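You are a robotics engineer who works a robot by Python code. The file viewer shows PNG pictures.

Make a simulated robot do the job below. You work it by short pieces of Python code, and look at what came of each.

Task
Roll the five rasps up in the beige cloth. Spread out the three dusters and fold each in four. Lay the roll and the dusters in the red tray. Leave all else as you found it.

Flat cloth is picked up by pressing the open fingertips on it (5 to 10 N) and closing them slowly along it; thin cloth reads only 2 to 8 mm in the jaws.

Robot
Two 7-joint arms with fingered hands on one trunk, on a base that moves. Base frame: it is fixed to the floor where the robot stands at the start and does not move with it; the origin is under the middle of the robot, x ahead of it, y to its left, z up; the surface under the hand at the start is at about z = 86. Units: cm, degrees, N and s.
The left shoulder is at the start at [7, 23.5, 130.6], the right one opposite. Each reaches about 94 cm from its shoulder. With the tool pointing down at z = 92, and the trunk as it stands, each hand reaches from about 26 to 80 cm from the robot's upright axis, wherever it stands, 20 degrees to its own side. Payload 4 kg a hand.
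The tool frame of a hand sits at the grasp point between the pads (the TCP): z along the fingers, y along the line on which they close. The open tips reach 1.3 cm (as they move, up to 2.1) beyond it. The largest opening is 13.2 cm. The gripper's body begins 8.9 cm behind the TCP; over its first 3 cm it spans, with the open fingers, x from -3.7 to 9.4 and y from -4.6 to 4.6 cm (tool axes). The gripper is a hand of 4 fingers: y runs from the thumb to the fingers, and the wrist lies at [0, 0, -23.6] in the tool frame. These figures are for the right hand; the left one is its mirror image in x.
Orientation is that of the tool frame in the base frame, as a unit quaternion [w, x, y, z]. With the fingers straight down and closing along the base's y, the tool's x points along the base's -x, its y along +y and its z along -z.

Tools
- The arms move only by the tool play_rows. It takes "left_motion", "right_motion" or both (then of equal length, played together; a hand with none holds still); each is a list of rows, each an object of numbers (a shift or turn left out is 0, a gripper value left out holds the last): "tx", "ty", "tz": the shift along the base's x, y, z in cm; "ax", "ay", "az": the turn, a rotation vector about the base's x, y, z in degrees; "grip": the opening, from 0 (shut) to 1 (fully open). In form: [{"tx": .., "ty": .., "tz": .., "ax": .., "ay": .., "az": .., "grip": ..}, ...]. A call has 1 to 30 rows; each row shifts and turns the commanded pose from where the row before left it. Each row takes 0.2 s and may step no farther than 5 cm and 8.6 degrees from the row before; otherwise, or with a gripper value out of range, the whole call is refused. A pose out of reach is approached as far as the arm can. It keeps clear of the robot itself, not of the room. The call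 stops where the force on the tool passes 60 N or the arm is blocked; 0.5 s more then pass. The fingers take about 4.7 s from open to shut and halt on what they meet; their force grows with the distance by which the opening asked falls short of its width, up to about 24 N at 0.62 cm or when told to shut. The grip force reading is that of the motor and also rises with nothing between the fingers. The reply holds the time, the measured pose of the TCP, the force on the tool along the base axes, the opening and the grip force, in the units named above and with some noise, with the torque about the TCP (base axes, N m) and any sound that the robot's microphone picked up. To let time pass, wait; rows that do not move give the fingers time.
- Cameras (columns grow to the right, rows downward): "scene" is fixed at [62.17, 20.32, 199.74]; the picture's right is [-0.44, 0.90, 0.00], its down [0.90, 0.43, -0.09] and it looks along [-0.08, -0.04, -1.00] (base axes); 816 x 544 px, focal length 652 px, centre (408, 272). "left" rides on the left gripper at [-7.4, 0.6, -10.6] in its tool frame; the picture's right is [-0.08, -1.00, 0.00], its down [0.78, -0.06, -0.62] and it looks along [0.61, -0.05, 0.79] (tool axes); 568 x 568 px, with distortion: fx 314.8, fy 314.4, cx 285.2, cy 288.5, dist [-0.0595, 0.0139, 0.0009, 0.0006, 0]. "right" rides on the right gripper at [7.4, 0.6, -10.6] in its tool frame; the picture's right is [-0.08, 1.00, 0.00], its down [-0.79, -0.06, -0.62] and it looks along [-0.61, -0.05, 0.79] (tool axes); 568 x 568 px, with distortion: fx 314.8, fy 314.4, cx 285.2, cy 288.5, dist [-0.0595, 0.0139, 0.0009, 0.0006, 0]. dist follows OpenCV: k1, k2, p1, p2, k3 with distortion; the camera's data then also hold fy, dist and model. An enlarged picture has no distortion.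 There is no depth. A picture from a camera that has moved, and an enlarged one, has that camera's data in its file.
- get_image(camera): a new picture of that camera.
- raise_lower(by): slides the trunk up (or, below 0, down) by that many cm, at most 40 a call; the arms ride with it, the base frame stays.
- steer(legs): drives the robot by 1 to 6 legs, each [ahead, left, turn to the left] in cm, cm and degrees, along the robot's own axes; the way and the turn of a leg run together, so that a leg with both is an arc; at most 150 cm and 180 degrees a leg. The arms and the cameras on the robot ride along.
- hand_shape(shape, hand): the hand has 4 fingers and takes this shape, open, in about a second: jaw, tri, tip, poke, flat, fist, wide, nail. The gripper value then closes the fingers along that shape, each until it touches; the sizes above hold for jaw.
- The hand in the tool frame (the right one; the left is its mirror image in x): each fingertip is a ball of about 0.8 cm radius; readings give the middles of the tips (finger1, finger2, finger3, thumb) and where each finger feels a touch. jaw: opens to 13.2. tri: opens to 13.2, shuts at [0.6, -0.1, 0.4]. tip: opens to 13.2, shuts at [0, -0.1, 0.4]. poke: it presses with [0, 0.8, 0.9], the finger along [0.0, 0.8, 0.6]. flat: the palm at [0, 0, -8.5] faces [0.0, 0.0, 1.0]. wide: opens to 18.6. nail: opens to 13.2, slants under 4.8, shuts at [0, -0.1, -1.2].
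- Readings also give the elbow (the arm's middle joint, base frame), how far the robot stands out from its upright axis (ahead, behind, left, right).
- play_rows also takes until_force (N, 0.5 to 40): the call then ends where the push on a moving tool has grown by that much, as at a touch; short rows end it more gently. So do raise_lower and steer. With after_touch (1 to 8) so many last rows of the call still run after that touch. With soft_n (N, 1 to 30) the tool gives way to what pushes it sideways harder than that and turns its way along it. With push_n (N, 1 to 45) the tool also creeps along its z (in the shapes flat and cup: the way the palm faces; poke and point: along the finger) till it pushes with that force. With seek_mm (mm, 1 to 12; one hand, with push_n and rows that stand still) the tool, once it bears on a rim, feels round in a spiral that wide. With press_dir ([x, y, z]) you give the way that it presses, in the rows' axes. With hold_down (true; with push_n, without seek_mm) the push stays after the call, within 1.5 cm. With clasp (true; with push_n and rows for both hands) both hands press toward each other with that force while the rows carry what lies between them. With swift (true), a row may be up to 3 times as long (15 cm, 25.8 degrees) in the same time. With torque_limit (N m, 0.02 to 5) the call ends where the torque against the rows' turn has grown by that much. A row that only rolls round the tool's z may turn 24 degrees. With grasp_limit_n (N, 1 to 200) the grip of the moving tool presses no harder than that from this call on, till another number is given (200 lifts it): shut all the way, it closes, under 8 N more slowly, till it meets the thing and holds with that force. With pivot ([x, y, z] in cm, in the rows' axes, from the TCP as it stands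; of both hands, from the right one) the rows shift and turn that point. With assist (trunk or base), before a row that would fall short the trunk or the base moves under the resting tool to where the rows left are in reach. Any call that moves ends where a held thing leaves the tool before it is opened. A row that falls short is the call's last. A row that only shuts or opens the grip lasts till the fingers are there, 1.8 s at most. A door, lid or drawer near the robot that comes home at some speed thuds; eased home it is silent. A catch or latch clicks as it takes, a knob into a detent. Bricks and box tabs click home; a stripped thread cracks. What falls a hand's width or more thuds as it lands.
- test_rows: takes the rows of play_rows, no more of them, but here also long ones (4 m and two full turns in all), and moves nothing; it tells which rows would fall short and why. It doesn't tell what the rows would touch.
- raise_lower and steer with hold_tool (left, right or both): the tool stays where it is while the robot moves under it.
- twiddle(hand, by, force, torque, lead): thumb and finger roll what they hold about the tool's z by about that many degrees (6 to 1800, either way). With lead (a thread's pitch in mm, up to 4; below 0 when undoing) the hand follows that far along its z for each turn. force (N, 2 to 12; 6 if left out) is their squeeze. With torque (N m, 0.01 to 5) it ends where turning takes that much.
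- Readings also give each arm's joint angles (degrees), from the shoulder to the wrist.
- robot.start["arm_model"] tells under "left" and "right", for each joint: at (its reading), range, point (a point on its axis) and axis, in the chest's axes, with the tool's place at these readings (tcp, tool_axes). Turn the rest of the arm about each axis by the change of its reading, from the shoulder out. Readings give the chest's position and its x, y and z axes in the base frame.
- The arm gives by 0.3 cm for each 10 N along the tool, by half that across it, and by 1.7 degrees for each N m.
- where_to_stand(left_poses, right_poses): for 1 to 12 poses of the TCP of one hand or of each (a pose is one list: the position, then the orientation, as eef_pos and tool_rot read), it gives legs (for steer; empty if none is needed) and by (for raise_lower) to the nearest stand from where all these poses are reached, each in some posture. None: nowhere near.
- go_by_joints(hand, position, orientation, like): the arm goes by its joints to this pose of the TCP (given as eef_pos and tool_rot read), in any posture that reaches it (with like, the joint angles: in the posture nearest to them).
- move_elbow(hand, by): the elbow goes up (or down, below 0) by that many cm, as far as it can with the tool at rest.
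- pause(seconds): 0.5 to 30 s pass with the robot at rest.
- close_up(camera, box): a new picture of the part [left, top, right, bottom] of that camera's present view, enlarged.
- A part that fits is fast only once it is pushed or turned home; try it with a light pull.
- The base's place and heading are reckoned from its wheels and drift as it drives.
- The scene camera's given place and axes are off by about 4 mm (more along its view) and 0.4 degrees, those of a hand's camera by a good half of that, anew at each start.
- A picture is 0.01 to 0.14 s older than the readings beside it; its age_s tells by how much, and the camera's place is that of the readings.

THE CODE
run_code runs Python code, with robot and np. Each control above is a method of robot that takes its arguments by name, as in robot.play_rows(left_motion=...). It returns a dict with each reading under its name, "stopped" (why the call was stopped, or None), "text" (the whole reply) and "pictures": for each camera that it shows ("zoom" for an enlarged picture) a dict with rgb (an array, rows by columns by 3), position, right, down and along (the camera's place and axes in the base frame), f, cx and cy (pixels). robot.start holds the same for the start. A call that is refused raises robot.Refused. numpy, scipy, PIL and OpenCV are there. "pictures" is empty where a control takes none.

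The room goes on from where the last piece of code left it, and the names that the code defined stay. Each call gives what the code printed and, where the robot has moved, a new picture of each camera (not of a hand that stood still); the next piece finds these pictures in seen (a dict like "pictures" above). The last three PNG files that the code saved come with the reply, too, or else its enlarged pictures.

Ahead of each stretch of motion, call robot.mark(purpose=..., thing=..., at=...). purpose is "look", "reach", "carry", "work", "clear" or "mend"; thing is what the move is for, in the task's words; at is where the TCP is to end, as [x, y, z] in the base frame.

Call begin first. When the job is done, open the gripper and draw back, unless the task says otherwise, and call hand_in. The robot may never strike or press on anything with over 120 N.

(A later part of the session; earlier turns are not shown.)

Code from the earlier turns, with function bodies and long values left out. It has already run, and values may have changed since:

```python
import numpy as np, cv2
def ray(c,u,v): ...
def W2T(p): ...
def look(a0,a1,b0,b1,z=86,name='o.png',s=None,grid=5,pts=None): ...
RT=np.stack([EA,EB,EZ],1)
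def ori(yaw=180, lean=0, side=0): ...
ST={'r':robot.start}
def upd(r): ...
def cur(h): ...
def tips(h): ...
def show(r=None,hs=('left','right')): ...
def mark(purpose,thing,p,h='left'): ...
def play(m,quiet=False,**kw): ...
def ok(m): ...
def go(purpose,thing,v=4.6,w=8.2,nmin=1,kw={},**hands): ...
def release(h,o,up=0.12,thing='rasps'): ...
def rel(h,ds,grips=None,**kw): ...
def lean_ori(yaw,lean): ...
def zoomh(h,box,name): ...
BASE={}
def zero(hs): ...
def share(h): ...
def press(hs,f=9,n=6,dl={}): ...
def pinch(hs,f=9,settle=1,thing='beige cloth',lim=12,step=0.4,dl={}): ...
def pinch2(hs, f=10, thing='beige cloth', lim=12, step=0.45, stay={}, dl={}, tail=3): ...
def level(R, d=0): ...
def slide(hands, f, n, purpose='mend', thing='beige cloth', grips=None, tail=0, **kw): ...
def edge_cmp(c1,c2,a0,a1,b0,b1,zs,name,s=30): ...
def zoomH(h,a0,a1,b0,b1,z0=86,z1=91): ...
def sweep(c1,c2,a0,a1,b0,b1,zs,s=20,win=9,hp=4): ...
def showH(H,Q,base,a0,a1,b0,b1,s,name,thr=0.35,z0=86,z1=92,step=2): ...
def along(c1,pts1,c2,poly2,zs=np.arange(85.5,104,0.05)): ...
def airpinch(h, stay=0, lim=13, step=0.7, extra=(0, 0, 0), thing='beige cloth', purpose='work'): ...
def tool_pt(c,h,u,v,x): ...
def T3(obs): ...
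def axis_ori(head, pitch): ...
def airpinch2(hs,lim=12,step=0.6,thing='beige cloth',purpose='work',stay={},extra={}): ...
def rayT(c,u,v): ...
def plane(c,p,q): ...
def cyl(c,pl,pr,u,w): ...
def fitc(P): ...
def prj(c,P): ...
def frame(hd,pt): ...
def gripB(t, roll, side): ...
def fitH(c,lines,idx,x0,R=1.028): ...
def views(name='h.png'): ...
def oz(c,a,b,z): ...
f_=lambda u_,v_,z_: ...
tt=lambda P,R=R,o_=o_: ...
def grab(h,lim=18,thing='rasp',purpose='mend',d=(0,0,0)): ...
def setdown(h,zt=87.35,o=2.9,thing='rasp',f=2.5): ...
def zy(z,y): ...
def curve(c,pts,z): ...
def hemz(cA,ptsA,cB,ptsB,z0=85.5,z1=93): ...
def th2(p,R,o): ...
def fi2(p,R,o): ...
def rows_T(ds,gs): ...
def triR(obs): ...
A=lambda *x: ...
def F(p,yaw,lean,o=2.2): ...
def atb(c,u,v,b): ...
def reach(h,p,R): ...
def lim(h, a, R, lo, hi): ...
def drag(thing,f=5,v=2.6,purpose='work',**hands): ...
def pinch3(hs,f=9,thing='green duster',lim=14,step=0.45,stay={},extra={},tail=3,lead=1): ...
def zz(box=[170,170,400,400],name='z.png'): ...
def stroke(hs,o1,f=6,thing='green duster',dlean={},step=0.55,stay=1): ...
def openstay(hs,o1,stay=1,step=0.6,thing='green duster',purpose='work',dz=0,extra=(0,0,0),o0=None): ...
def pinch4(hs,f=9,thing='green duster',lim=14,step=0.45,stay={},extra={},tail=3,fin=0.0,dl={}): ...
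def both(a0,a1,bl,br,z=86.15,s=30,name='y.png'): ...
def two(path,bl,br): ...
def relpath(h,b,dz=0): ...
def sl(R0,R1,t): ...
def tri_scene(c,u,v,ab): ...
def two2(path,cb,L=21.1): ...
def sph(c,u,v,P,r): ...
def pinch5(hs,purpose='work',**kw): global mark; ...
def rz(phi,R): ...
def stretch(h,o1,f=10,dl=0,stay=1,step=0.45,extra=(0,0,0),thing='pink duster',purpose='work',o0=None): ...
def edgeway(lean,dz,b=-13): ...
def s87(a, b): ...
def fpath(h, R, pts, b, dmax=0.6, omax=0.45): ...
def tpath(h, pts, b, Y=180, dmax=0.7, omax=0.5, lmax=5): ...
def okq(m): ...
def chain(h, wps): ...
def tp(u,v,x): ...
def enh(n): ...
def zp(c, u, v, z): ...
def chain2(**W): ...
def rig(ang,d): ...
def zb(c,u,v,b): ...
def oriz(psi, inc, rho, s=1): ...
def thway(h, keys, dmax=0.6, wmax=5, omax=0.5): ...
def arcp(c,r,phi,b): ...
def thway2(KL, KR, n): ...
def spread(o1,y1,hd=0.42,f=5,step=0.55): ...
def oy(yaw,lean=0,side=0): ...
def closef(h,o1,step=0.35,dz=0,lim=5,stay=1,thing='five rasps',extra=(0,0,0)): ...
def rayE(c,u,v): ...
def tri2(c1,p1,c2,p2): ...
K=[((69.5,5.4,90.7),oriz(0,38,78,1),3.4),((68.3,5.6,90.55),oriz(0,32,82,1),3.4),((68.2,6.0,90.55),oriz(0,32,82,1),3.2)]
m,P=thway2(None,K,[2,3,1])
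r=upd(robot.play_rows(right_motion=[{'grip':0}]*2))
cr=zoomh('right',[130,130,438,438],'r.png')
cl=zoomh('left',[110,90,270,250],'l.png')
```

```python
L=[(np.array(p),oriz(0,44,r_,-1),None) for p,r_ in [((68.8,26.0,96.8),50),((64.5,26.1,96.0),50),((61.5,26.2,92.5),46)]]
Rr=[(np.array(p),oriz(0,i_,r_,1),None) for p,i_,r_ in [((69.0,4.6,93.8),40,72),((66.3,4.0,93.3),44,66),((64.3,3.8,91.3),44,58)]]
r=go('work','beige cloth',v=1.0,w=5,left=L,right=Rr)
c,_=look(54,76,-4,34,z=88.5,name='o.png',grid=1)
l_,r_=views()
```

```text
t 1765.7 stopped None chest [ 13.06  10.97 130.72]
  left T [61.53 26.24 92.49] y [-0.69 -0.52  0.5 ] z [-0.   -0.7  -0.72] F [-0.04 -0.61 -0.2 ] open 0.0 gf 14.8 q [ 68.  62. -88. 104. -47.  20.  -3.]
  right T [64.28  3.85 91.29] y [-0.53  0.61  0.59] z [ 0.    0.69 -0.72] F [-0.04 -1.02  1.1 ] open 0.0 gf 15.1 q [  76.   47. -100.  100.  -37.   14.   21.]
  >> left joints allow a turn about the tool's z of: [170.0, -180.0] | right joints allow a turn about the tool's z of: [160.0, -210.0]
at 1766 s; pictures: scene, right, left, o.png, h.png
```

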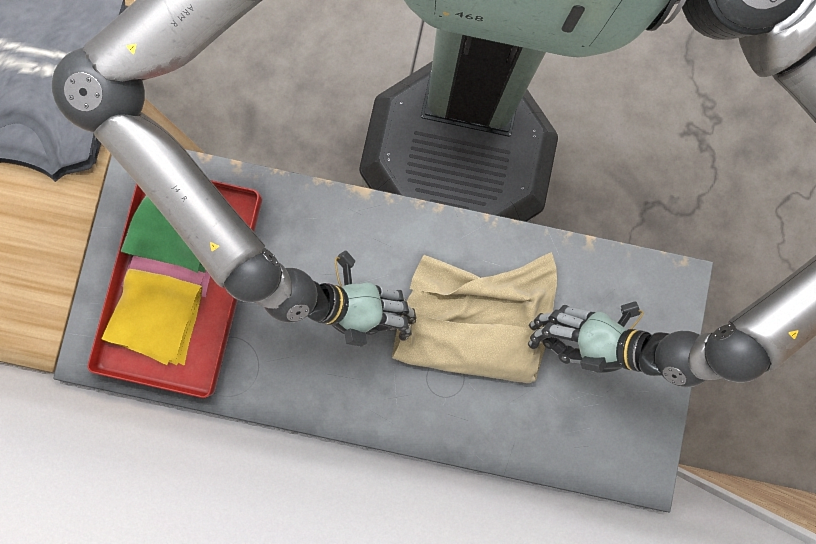

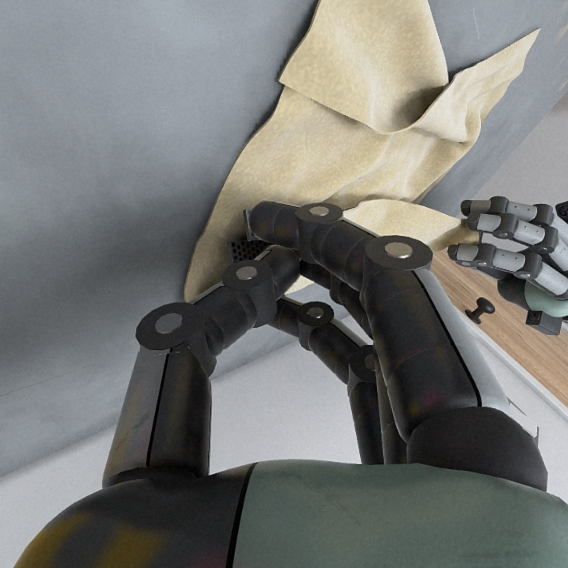

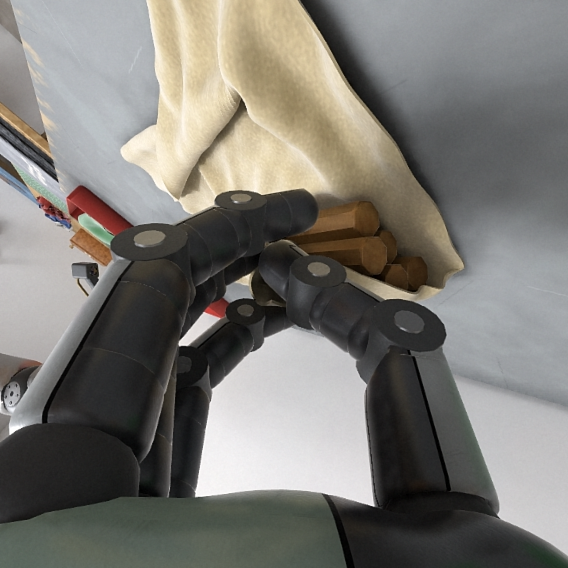

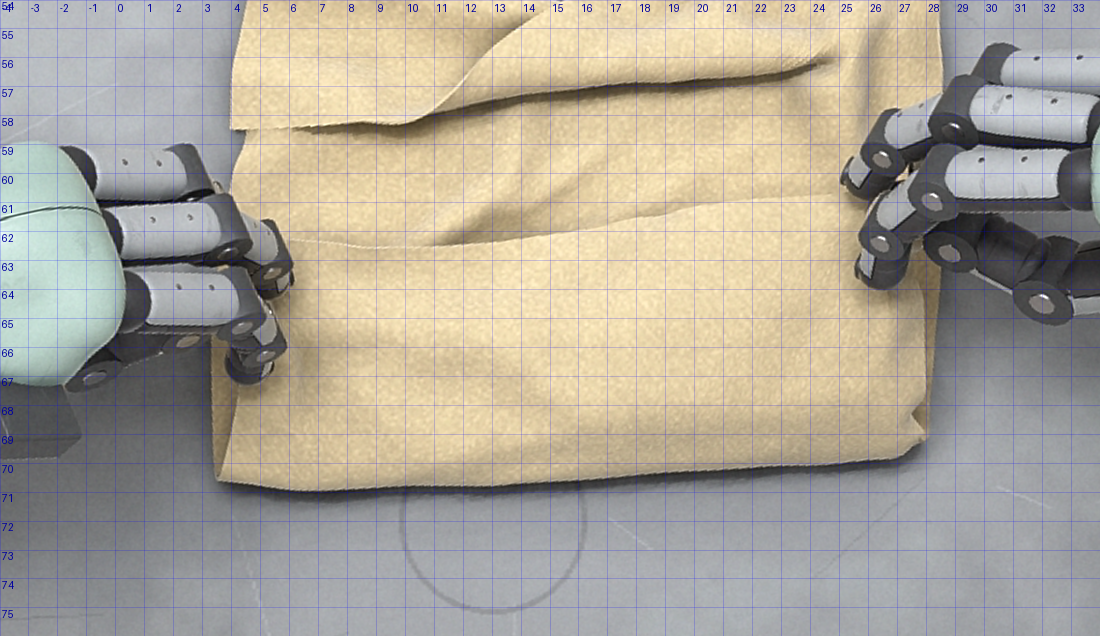

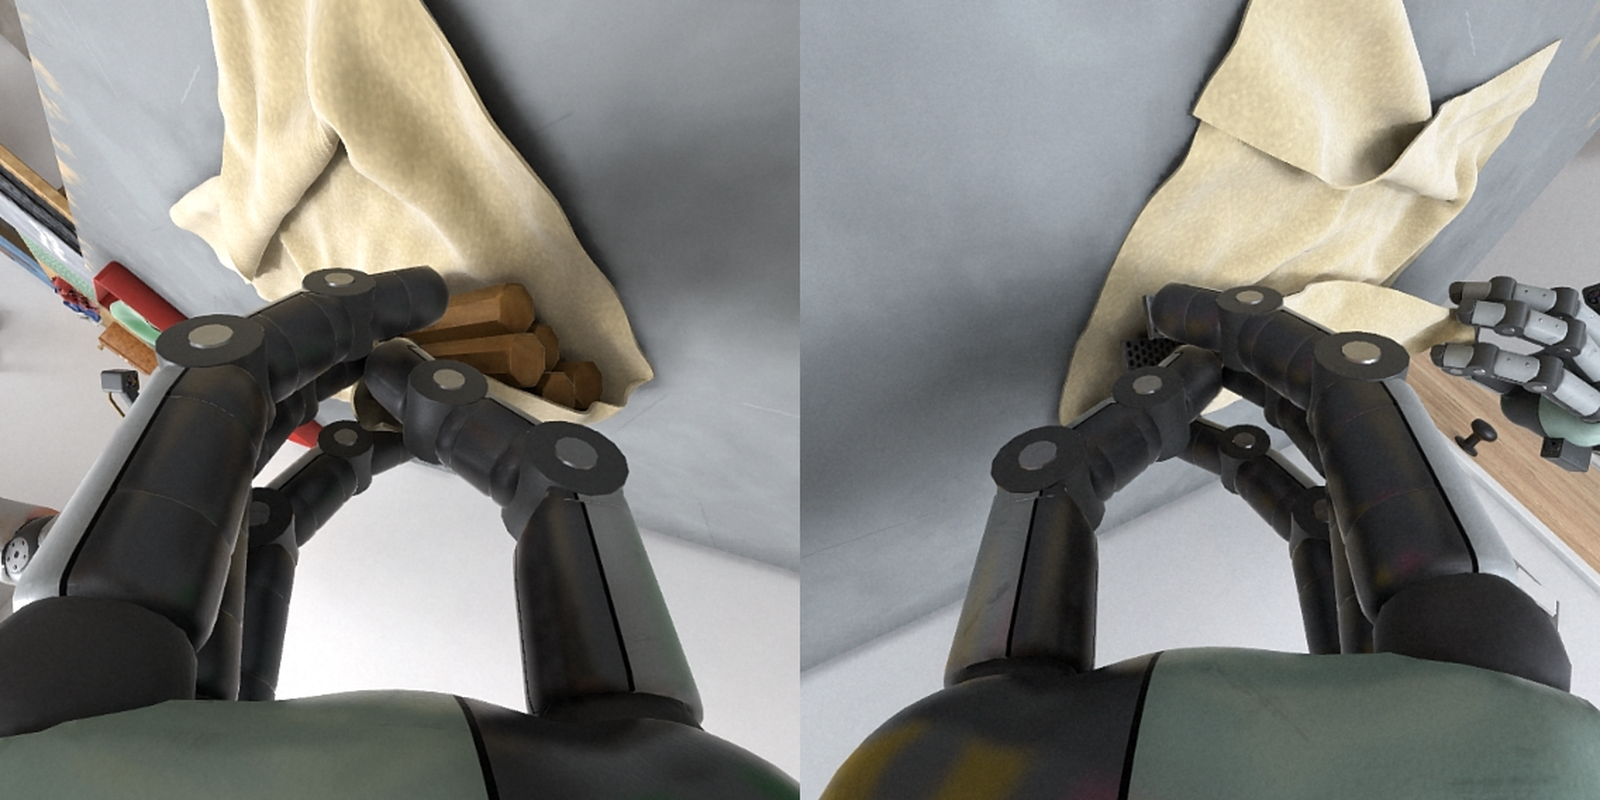

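```python
L=[(np.array([60.9,26.3,90.2]),oriz(0,42,42,-1),None),(np.array([61.6,26.4,88.7]),oriz(0,40,38,-1),None)]
Rr=[(np.array([63.2,3.7,90.2]),oriz(0,42,50,1),None),(np.array([62.8,3.7,88.9]),oriz(0,40,42,1),None)]
r=go('work','beige cloth',v=0.7,w=5,left=L,right=Rr);print(tips('left'),tips('right'))
c,_=look(54,76,-4,34,z=88.5,name='o.png',grid=1)
l_,r_=views()
```

```text
t 1768.5 stopped None chest [ 13.06  10.96 130.72]
  left T [61.68 26.4  88.68] y [-0.79 -0.47  0.39] z [ 0.   -0.64 -0.77] F [-0.24 -0.15  0.1 ] open 0.0 gf 14.3 q [ 67.  60. -90. 102. -47.  16. -12.]
  right T [62.86  3.65 88.89] y [-0.74  0.51  0.43] z [ 0.    0.65 -0.76] F [-0.21 -0.87  0.8 ] open 0.0 gf 15.1 q [  77.   46. -103.  102.  -37.   10.    6.]
  >> left joints allow a turn about the tool's z of: [170.0, -190.0] | right joints allow a turn about the tool's z of: [180.0, -190.0]
[[60.54 27.78 87.24]
 [60.51 25.13 88.65]
 [63.4  25.07 89.53]
 [61.59 26.28 88.62]] [[61.72  2.14 87.49]
 [62.1   4.68 88.73]
 [64.95  4.6  89.53]
 [63.19  3.63 88.46]]
at 1769 s; pictures: scene, right, left, o.png, h.png
```

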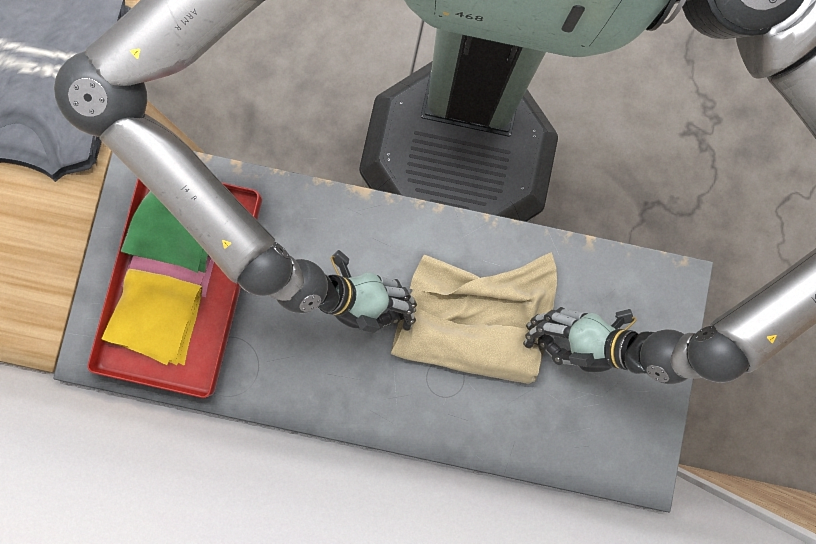

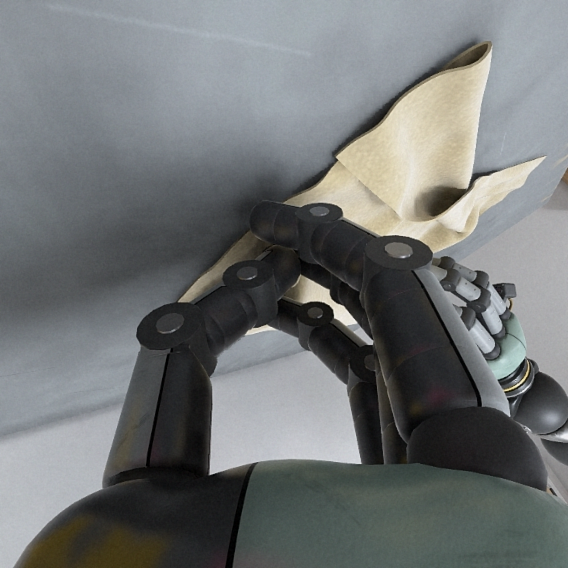

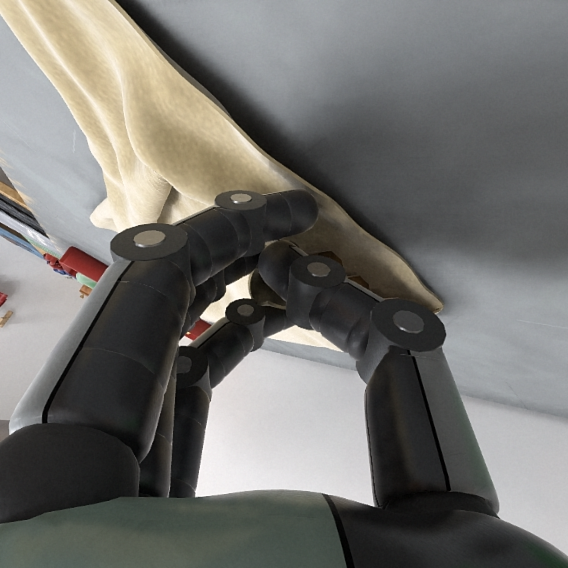

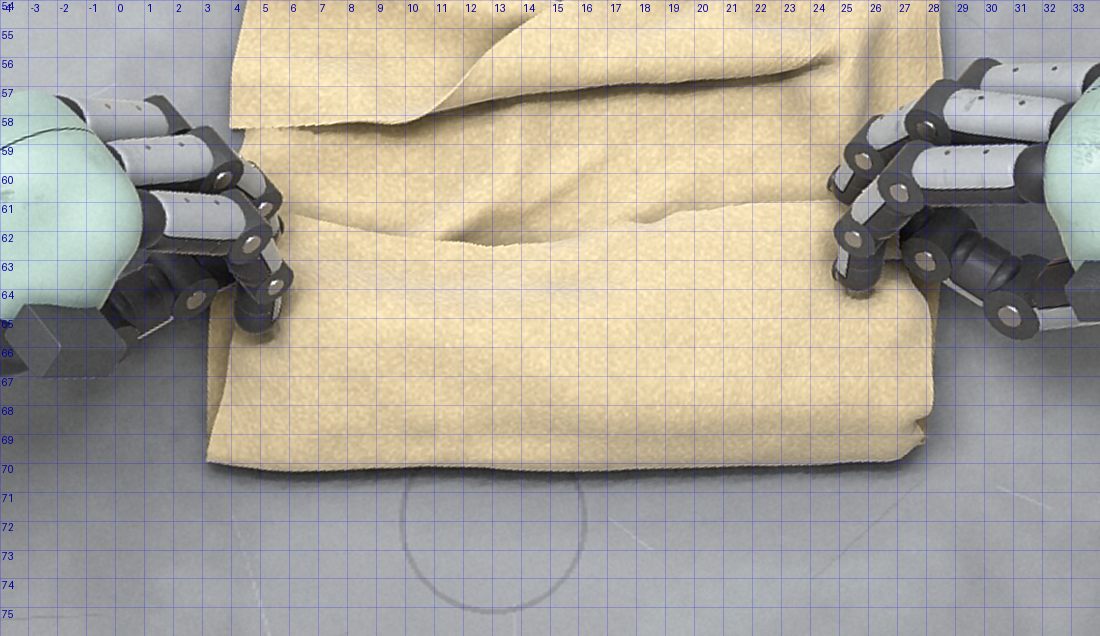

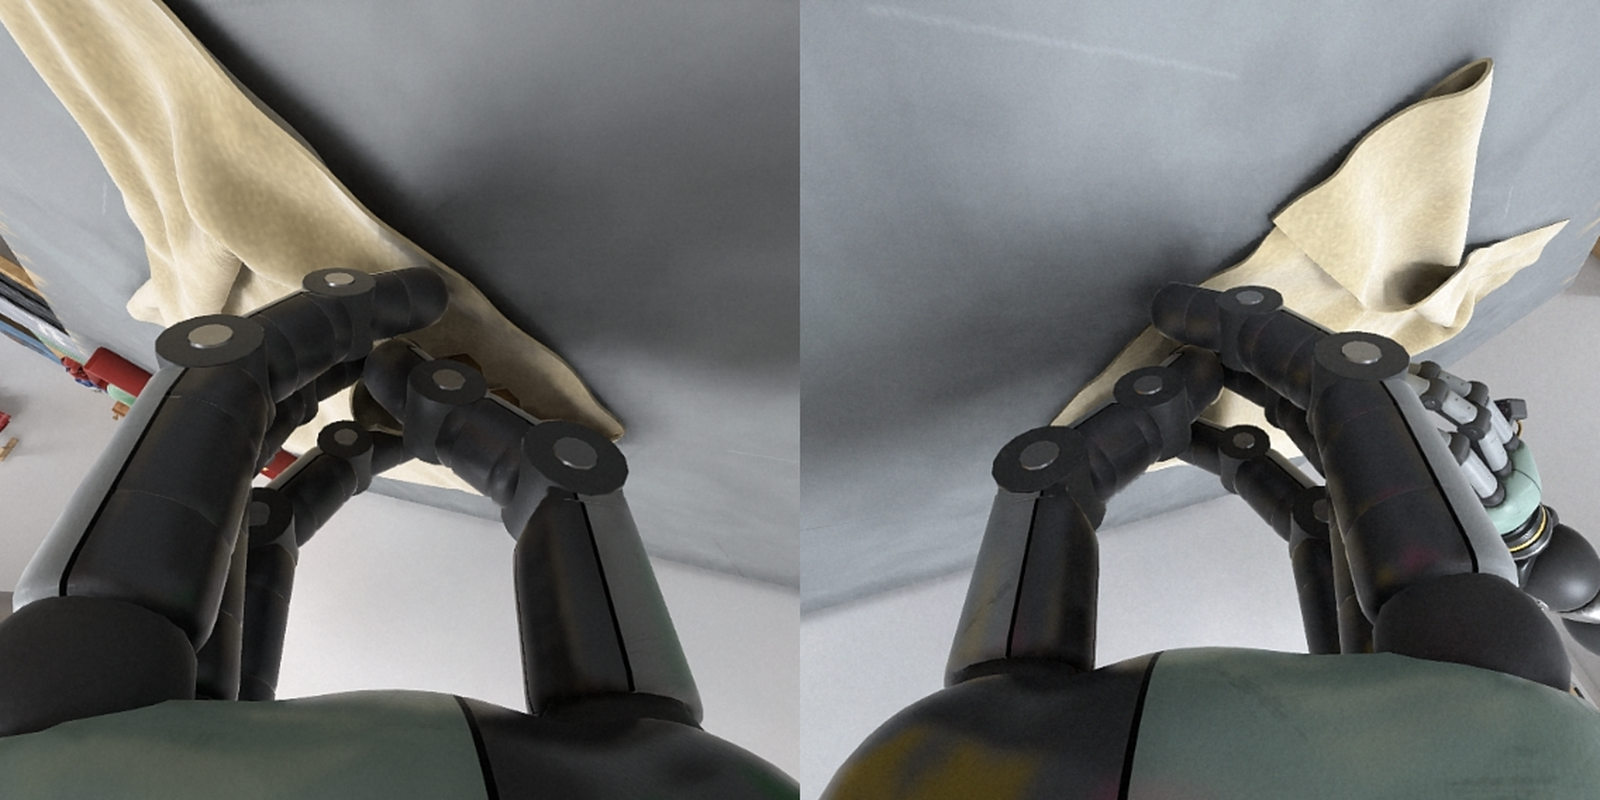

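```python
Rl=cur('left')[1];Rr_=cur('right')[1]
KL=[((62.2,26.7,88.0),Rl,1.6),((62.3,27.0,87.7),Rl,3.0),((62.6,30.8,87.9),Rl,3.4),((61.5,32.0,90.0),Rl,3.6)]
KR=[((63.4,3.3,88.1),Rr_,1.6),((63.5,2.9,87.7),Rr_,3.0),((63.8,-0.4,87.9),Rr_,3.4),((62.5,-1.5,90.0),Rr_,3.6)]
m,P=thway2(KL,KR,[3,3,4,2]);print(ok(m))
mark('clear','beige cloth',P['left'][-1][0],'left');r=play(m)
c,_=look(44,76,-4,34,z=87,name='o.png',grid=2)
cr=zoomh('right',[130,100,468,438],'r.png');enh('r.png')
cl=zoomh('left',[100,100,438,438],'l.png');enh('l.png')
```

```text
True
t 1771.4 stopped None chest [ 12.95  10.96 130.75]
  left T [59.32 30.97 91.42] y [-0.79 -0.47  0.39] z [ 0.   -0.64 -0.77] F [-0.37  0.19  0.2 ] open 3.43 gf 0.1 q [ 68.  68. -89. 107. -50.  19. -14.]
  right T [60.44 -0.31 91.55] y [-0.74  0.51  0.43] z [ 0.01  0.65 -0.76] F [ 0.37 -0.6   0.7 ] open 3.43 gf 0.1 q [  79.   54. -102.  110.  -40.   11.    6.]
  >> left joints allow a turn about the tool's z of: [160.0, -190.0] | right joints allow a turn about the tool's z of: [170.0, -190.0]
at 1771 s; pictures: scene, right, left, o.png, r.png, l.png
```

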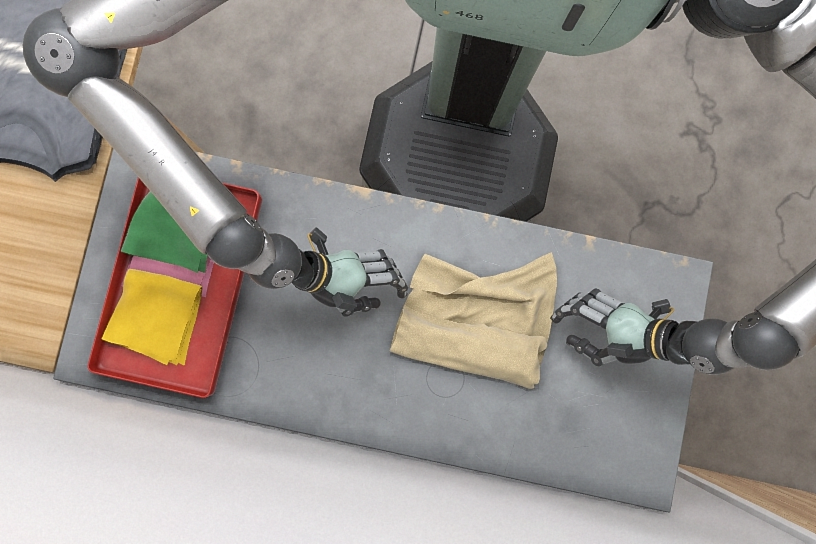

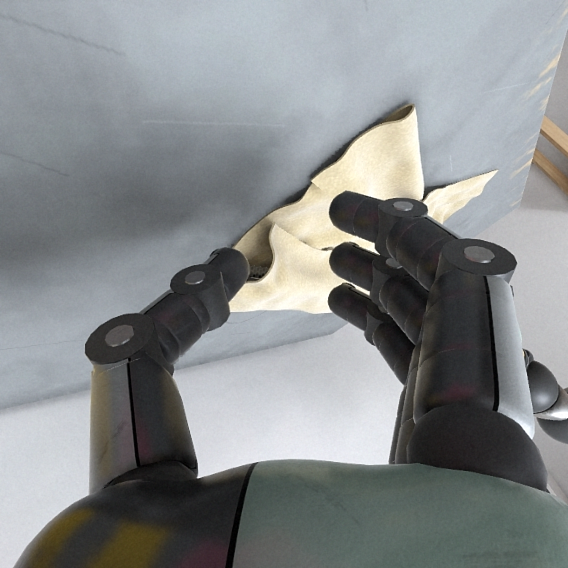

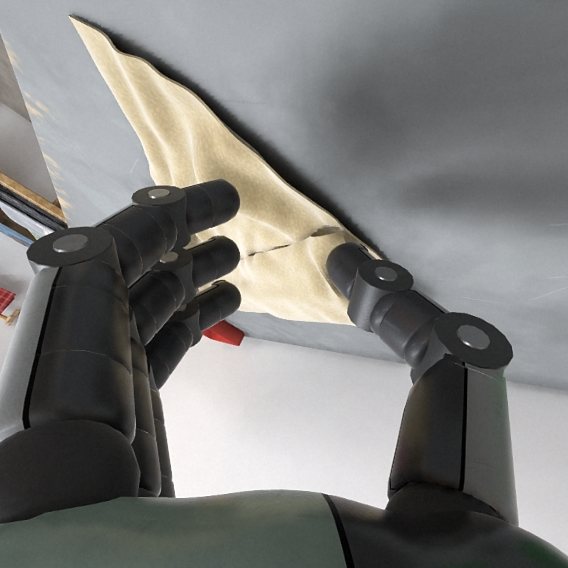

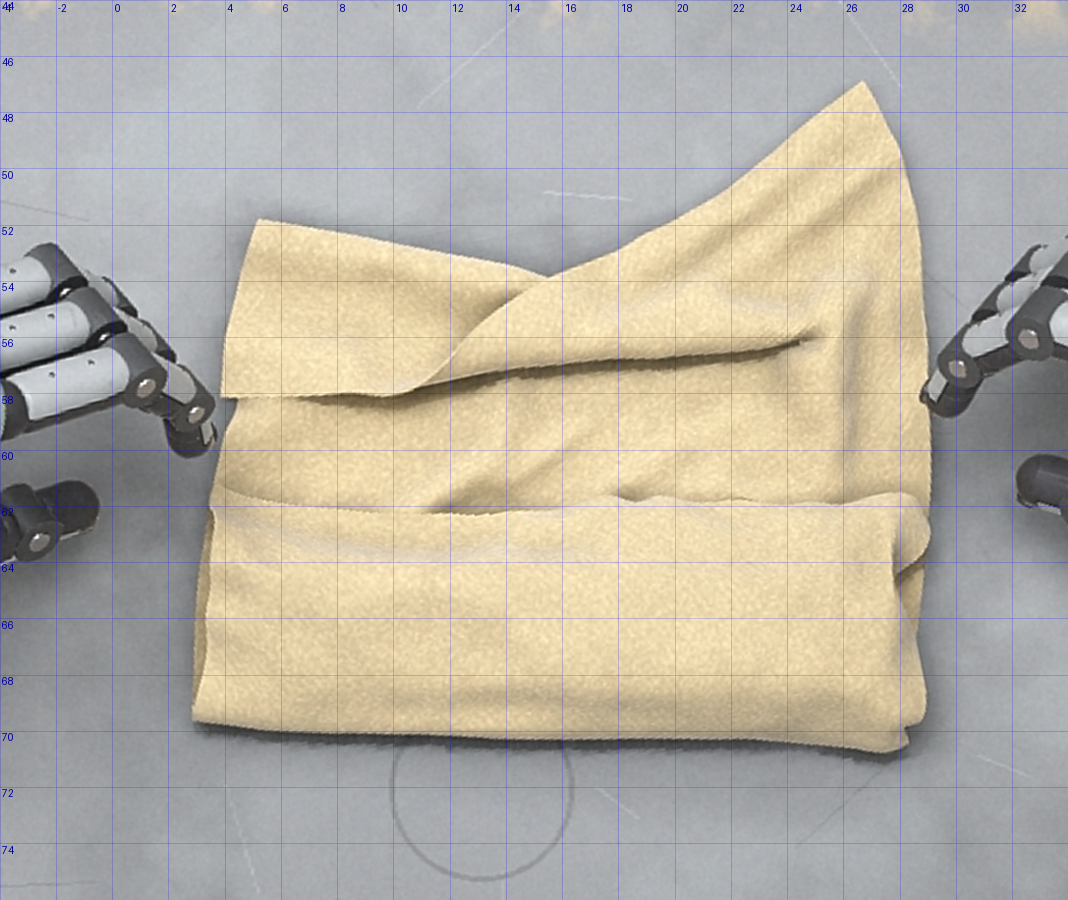

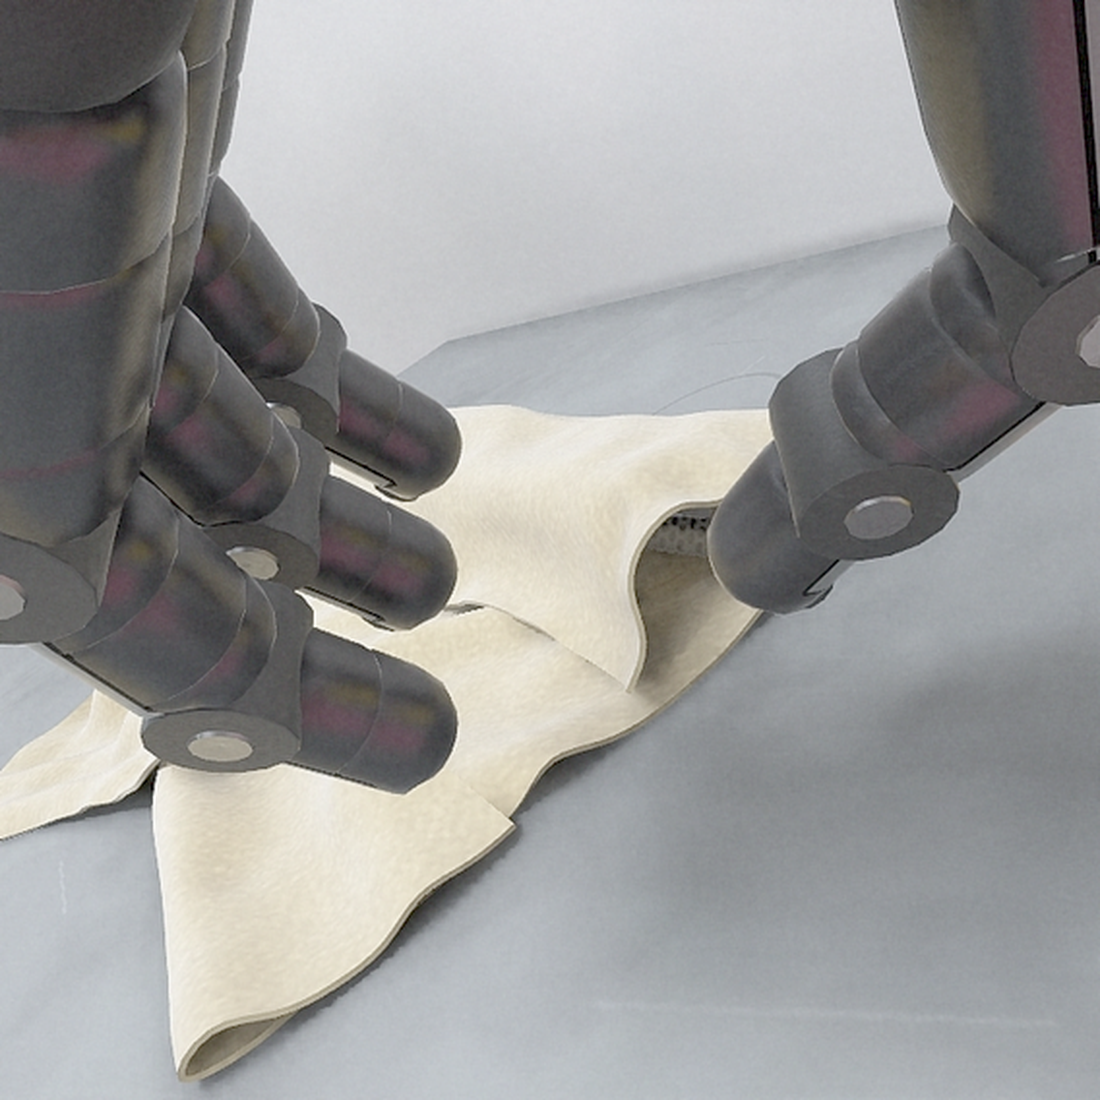

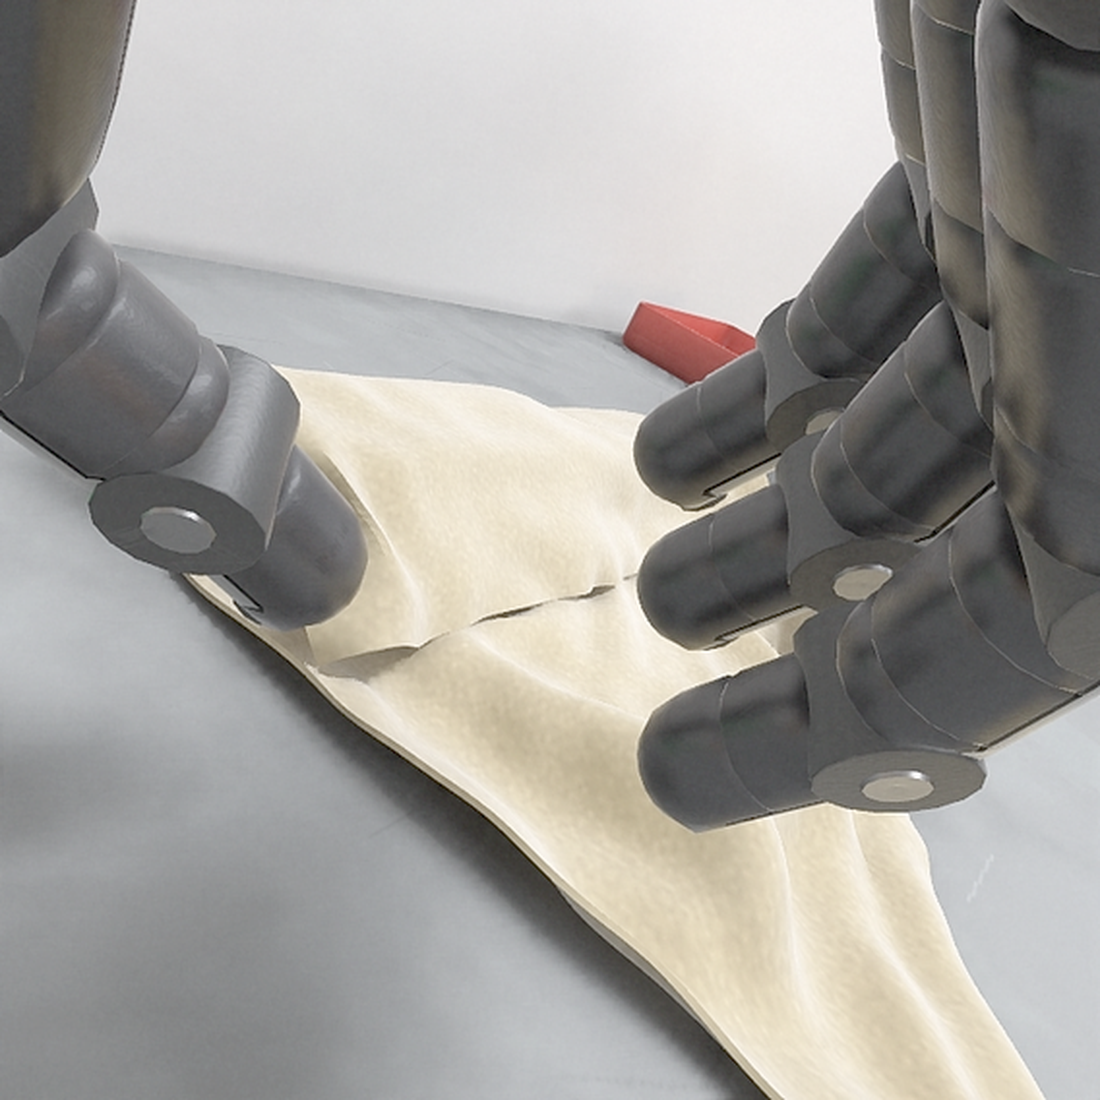

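```python
Rp=ori(184,-1.5,0);pp=th2(A(52.5,26.9,88.0),Rp,3.1);print(pp)
r=go('reach','beige cloth',v=2.5,w=8,left=[(np.array([54,29,92.5]),oriz(0,20,18,-1),3.1),(pp+np.array([0,0,1.5]),Rp,3.1),(pp,Rp,3.1)])
BASE['left']=(np.array(ST['r']['left_force']),np.array(ST['r']['left_wrist_torque']))
r=rel('left',[(0,0,-0.2)]*8,until_force=2.5)
r=press(['left'],f=8,n=6);print(tips('left'))
cl=zoomh('left',[100,100,468,468],'l.png');enh('l.png')
```

```text
[50.02 26.73 88.47]
t 1773.8 stopped None chest [ 13.03  10.92 130.63]
  left T [50.05 26.66 88.45] y [-1.   -0.07  0.03] z [-0.03 -0.   -1.  ] F [-0.44 -0.1   0.4 ] open 3.03 gf 0.1 q [  87.   41. -109.  126.  -74.  -13.   -2.]
  >> left joints allow a turn about the tool's z of: [170.0, -170.0]
t 1775.8 stopped stopped in row 8 (left hand): the force on the tool changed by as much as was asked; the commanded pose now lies on the row's line, as far along as the tool got chest [ 13.04  10.88 130.78]
  left T [49.98 26.66 87.48] y [-1.   -0.07  0.03] z [-0.03 -0.   -1.  ] F [-0.15  0.65  1.2 ] open 3.11 gf 0.0 q [  88.   40. -113.  125.  -71.  -14.   -3.]
  >> left joints allow a turn about the tool's z of: [170.0, -170.0] | stopped in row 8 (left hand): the force on the tool changed by as much as was asked; the commanded pose now lies on the row's line, as far along as the tool got
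left thumb share,F,x (0.97, 8.5, 0.5) z 87.46 tips z [0.52 0.46 0.55 0.38] [0.07, -0.24, 0.04] None
[[47.66 28.75 86.99]
 [47.62 26.51 87.05]
 [47.88 24.1  86.96]
 [52.38 26.79 87.03]]
at 1777 s; pictures: scene, left, l.png
```

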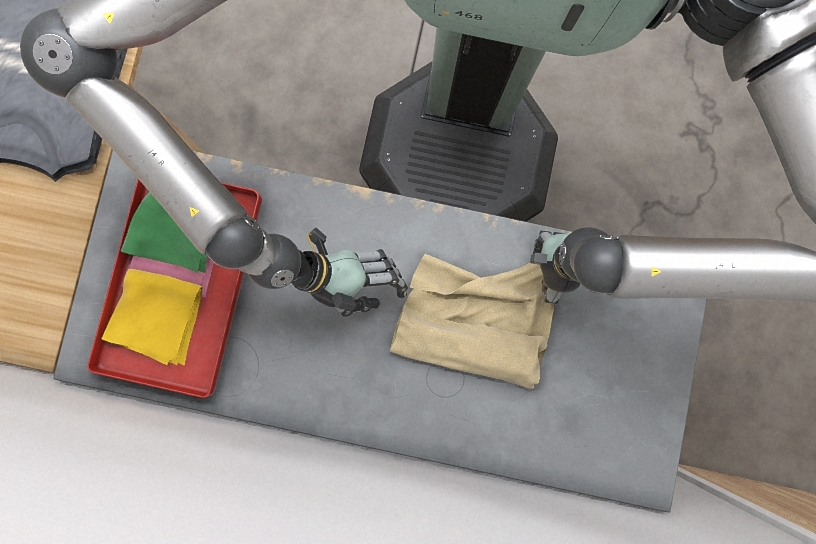

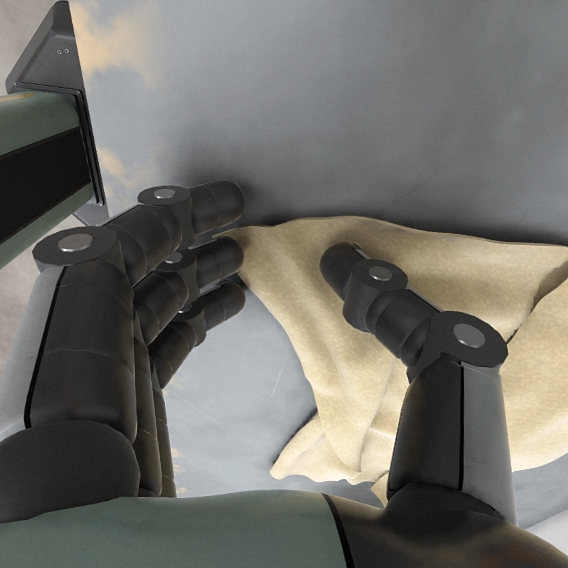

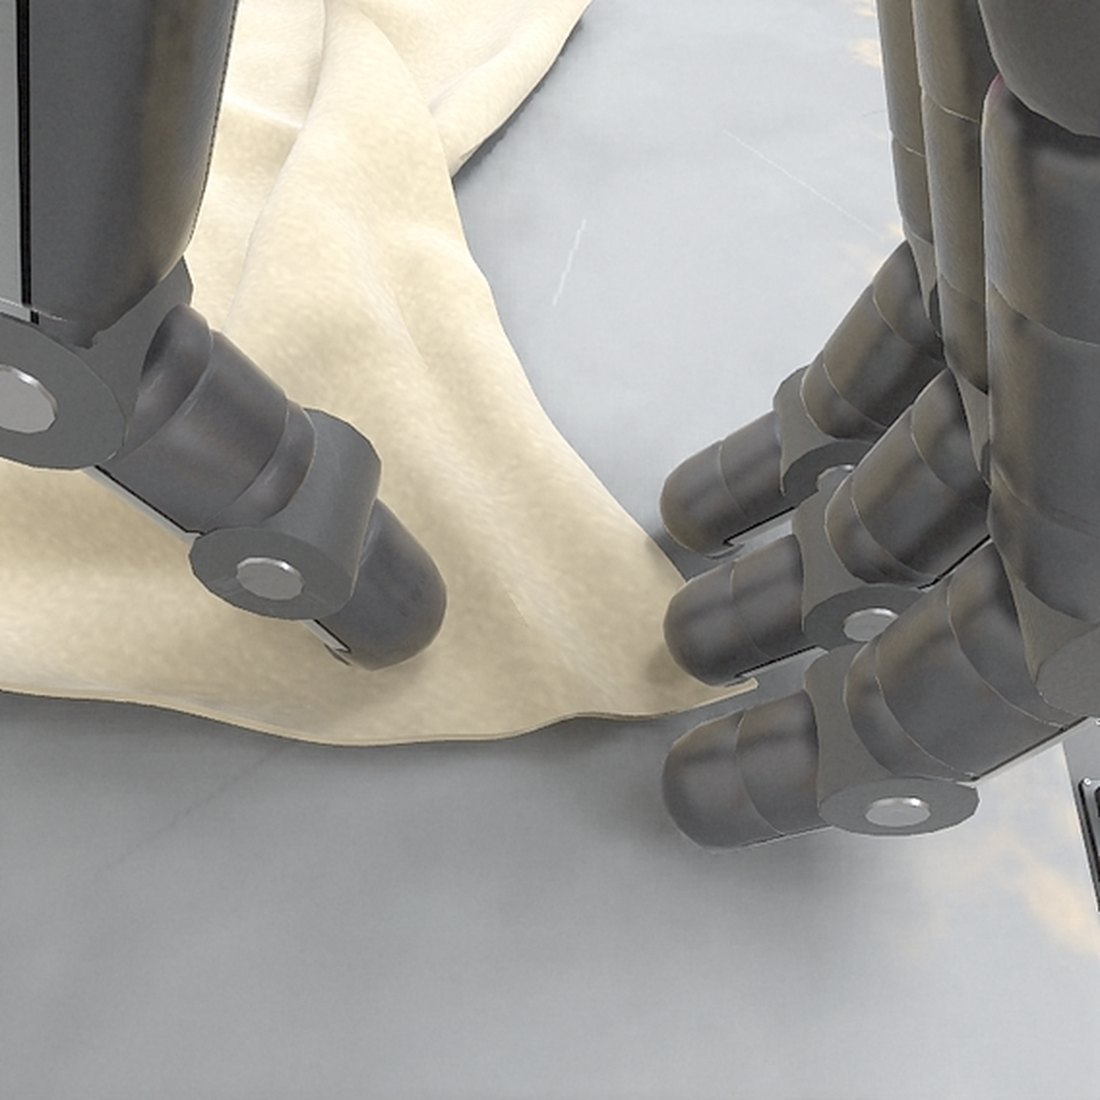

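```python
r=pinch5(['left'],purpose='reach',f=9,thing='beige cloth',lim=15,step=0.4,stay={'left':1},dl={'left':-1.8},tail=4)
cl=zoomh('left',[130,130,438,438],'l.png');enh('l.png')
```

```text
t 1780.0 stopped None chest [ 12.94  10.85 130.8 ]
  left T [51.26 26.73 87.14] y [-1.   -0.07 -0.  ] z [ 0.  0. -1.] F [-2.62  0.22  9.7 ] open 0.58 gf 14.6 q [  88.   39. -113.  124.  -70.  -15.   -4.]
  >> left_mean force: [-2.62, -0.55, 9.42] | right_mean force: [0.2, -0.58, 1.17] | left joints allow a turn about the tool's z of: [170.0, -180.0]
left [[-2.27, 0.36, 0.2], [-0.02, 0.96, 0.26], [2.31, 0.43, 0.22], [-0.03, -0.25, -0.11]]
at 1780 s; pictures: scene, left, l.png
```

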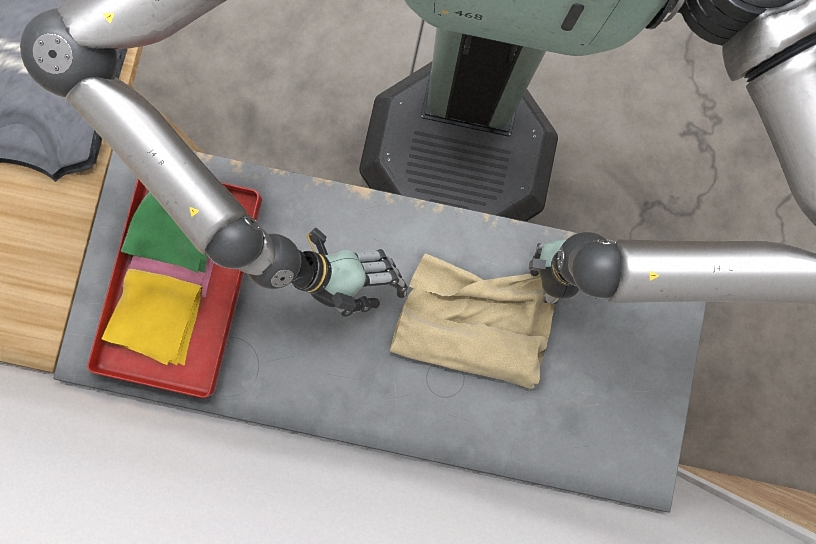

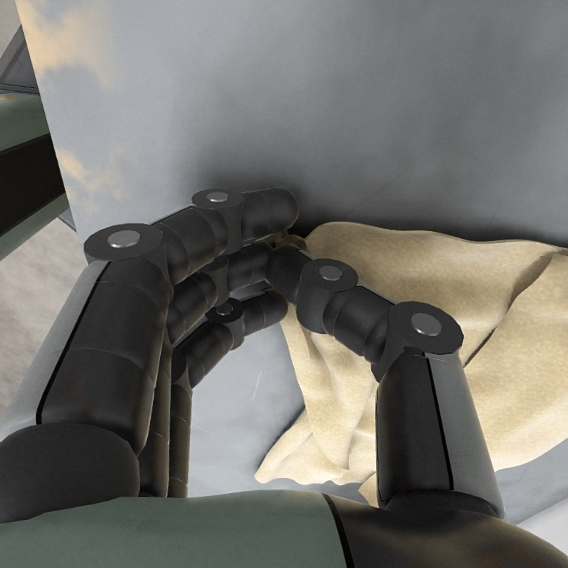

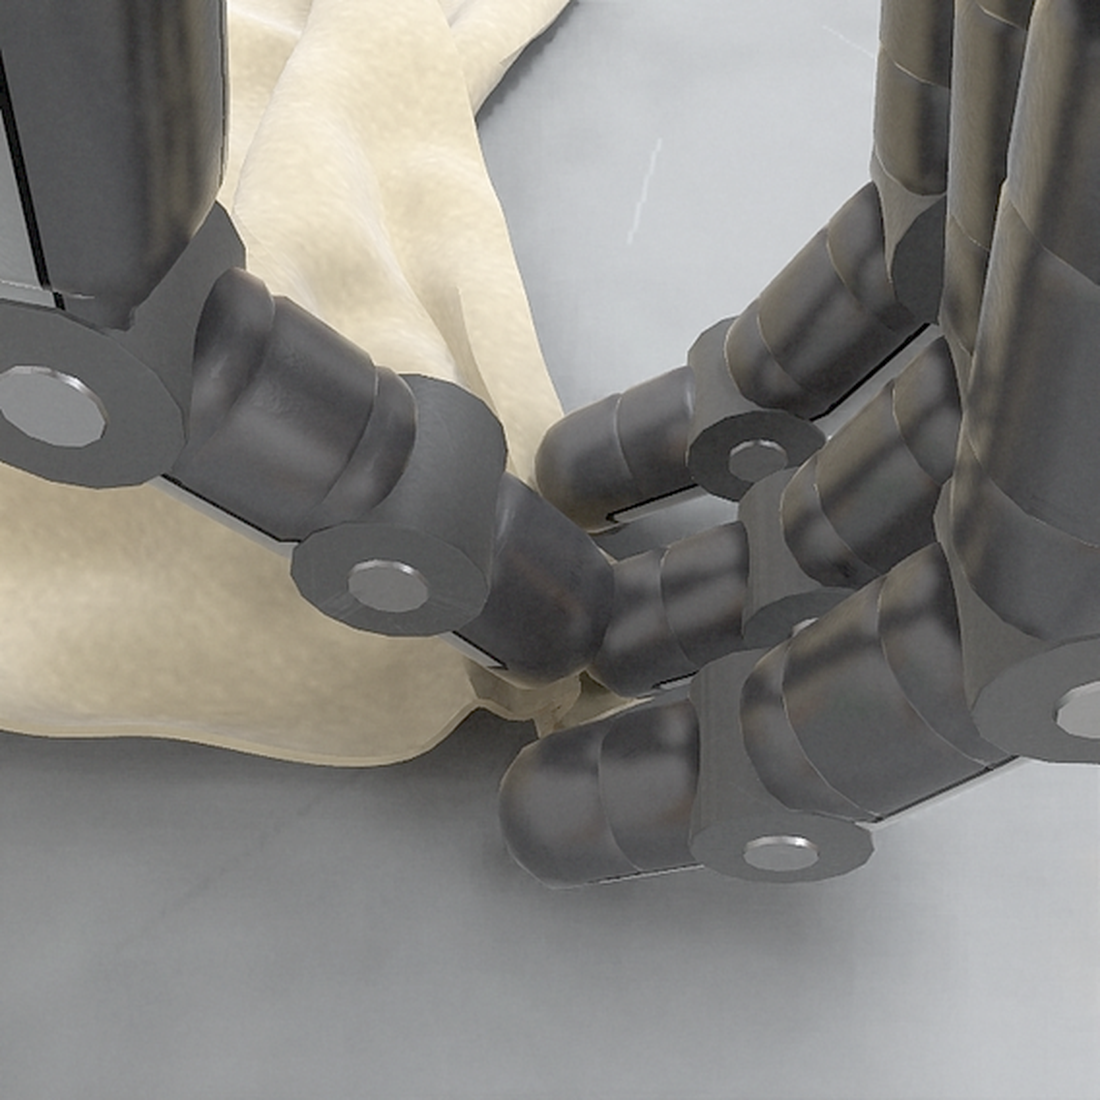

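```python
mark('work','beige cloth',cur('left')[0]+np.array([0.5,0,2.5]),'left')
r=rel('left',[(0,0,0.3),(0,0,0.5),(0.2,0,0.8),(0.3,0,0.9)])
cl=zoomh('left',[130,130,438,438],'l.png');enh('l.png')
```

```text
t 1781.3 stopped stopped in row 4 (left hand): the held thing left the tool; the commanded pose is now the measured one chest [ 13.06  10.89 130.8 ]
  left T [51.77 26.79 89.11] y [-1.   -0.07 -0.  ] z [ 0.  0. -1.] F [-0.26 -0.24  0.3 ] open 0.0 gf 10.0 q [  90.   40. -111.  126.  -72.  -13.   -2.]
  >> left joints allow a turn about the tool's z of: [170.0, -170.0] | stopped in row 4 (left hand): the held thing left the tool; the commanded pose is now the measured one
at 1781 s; pictures: scene, left, l.png
```

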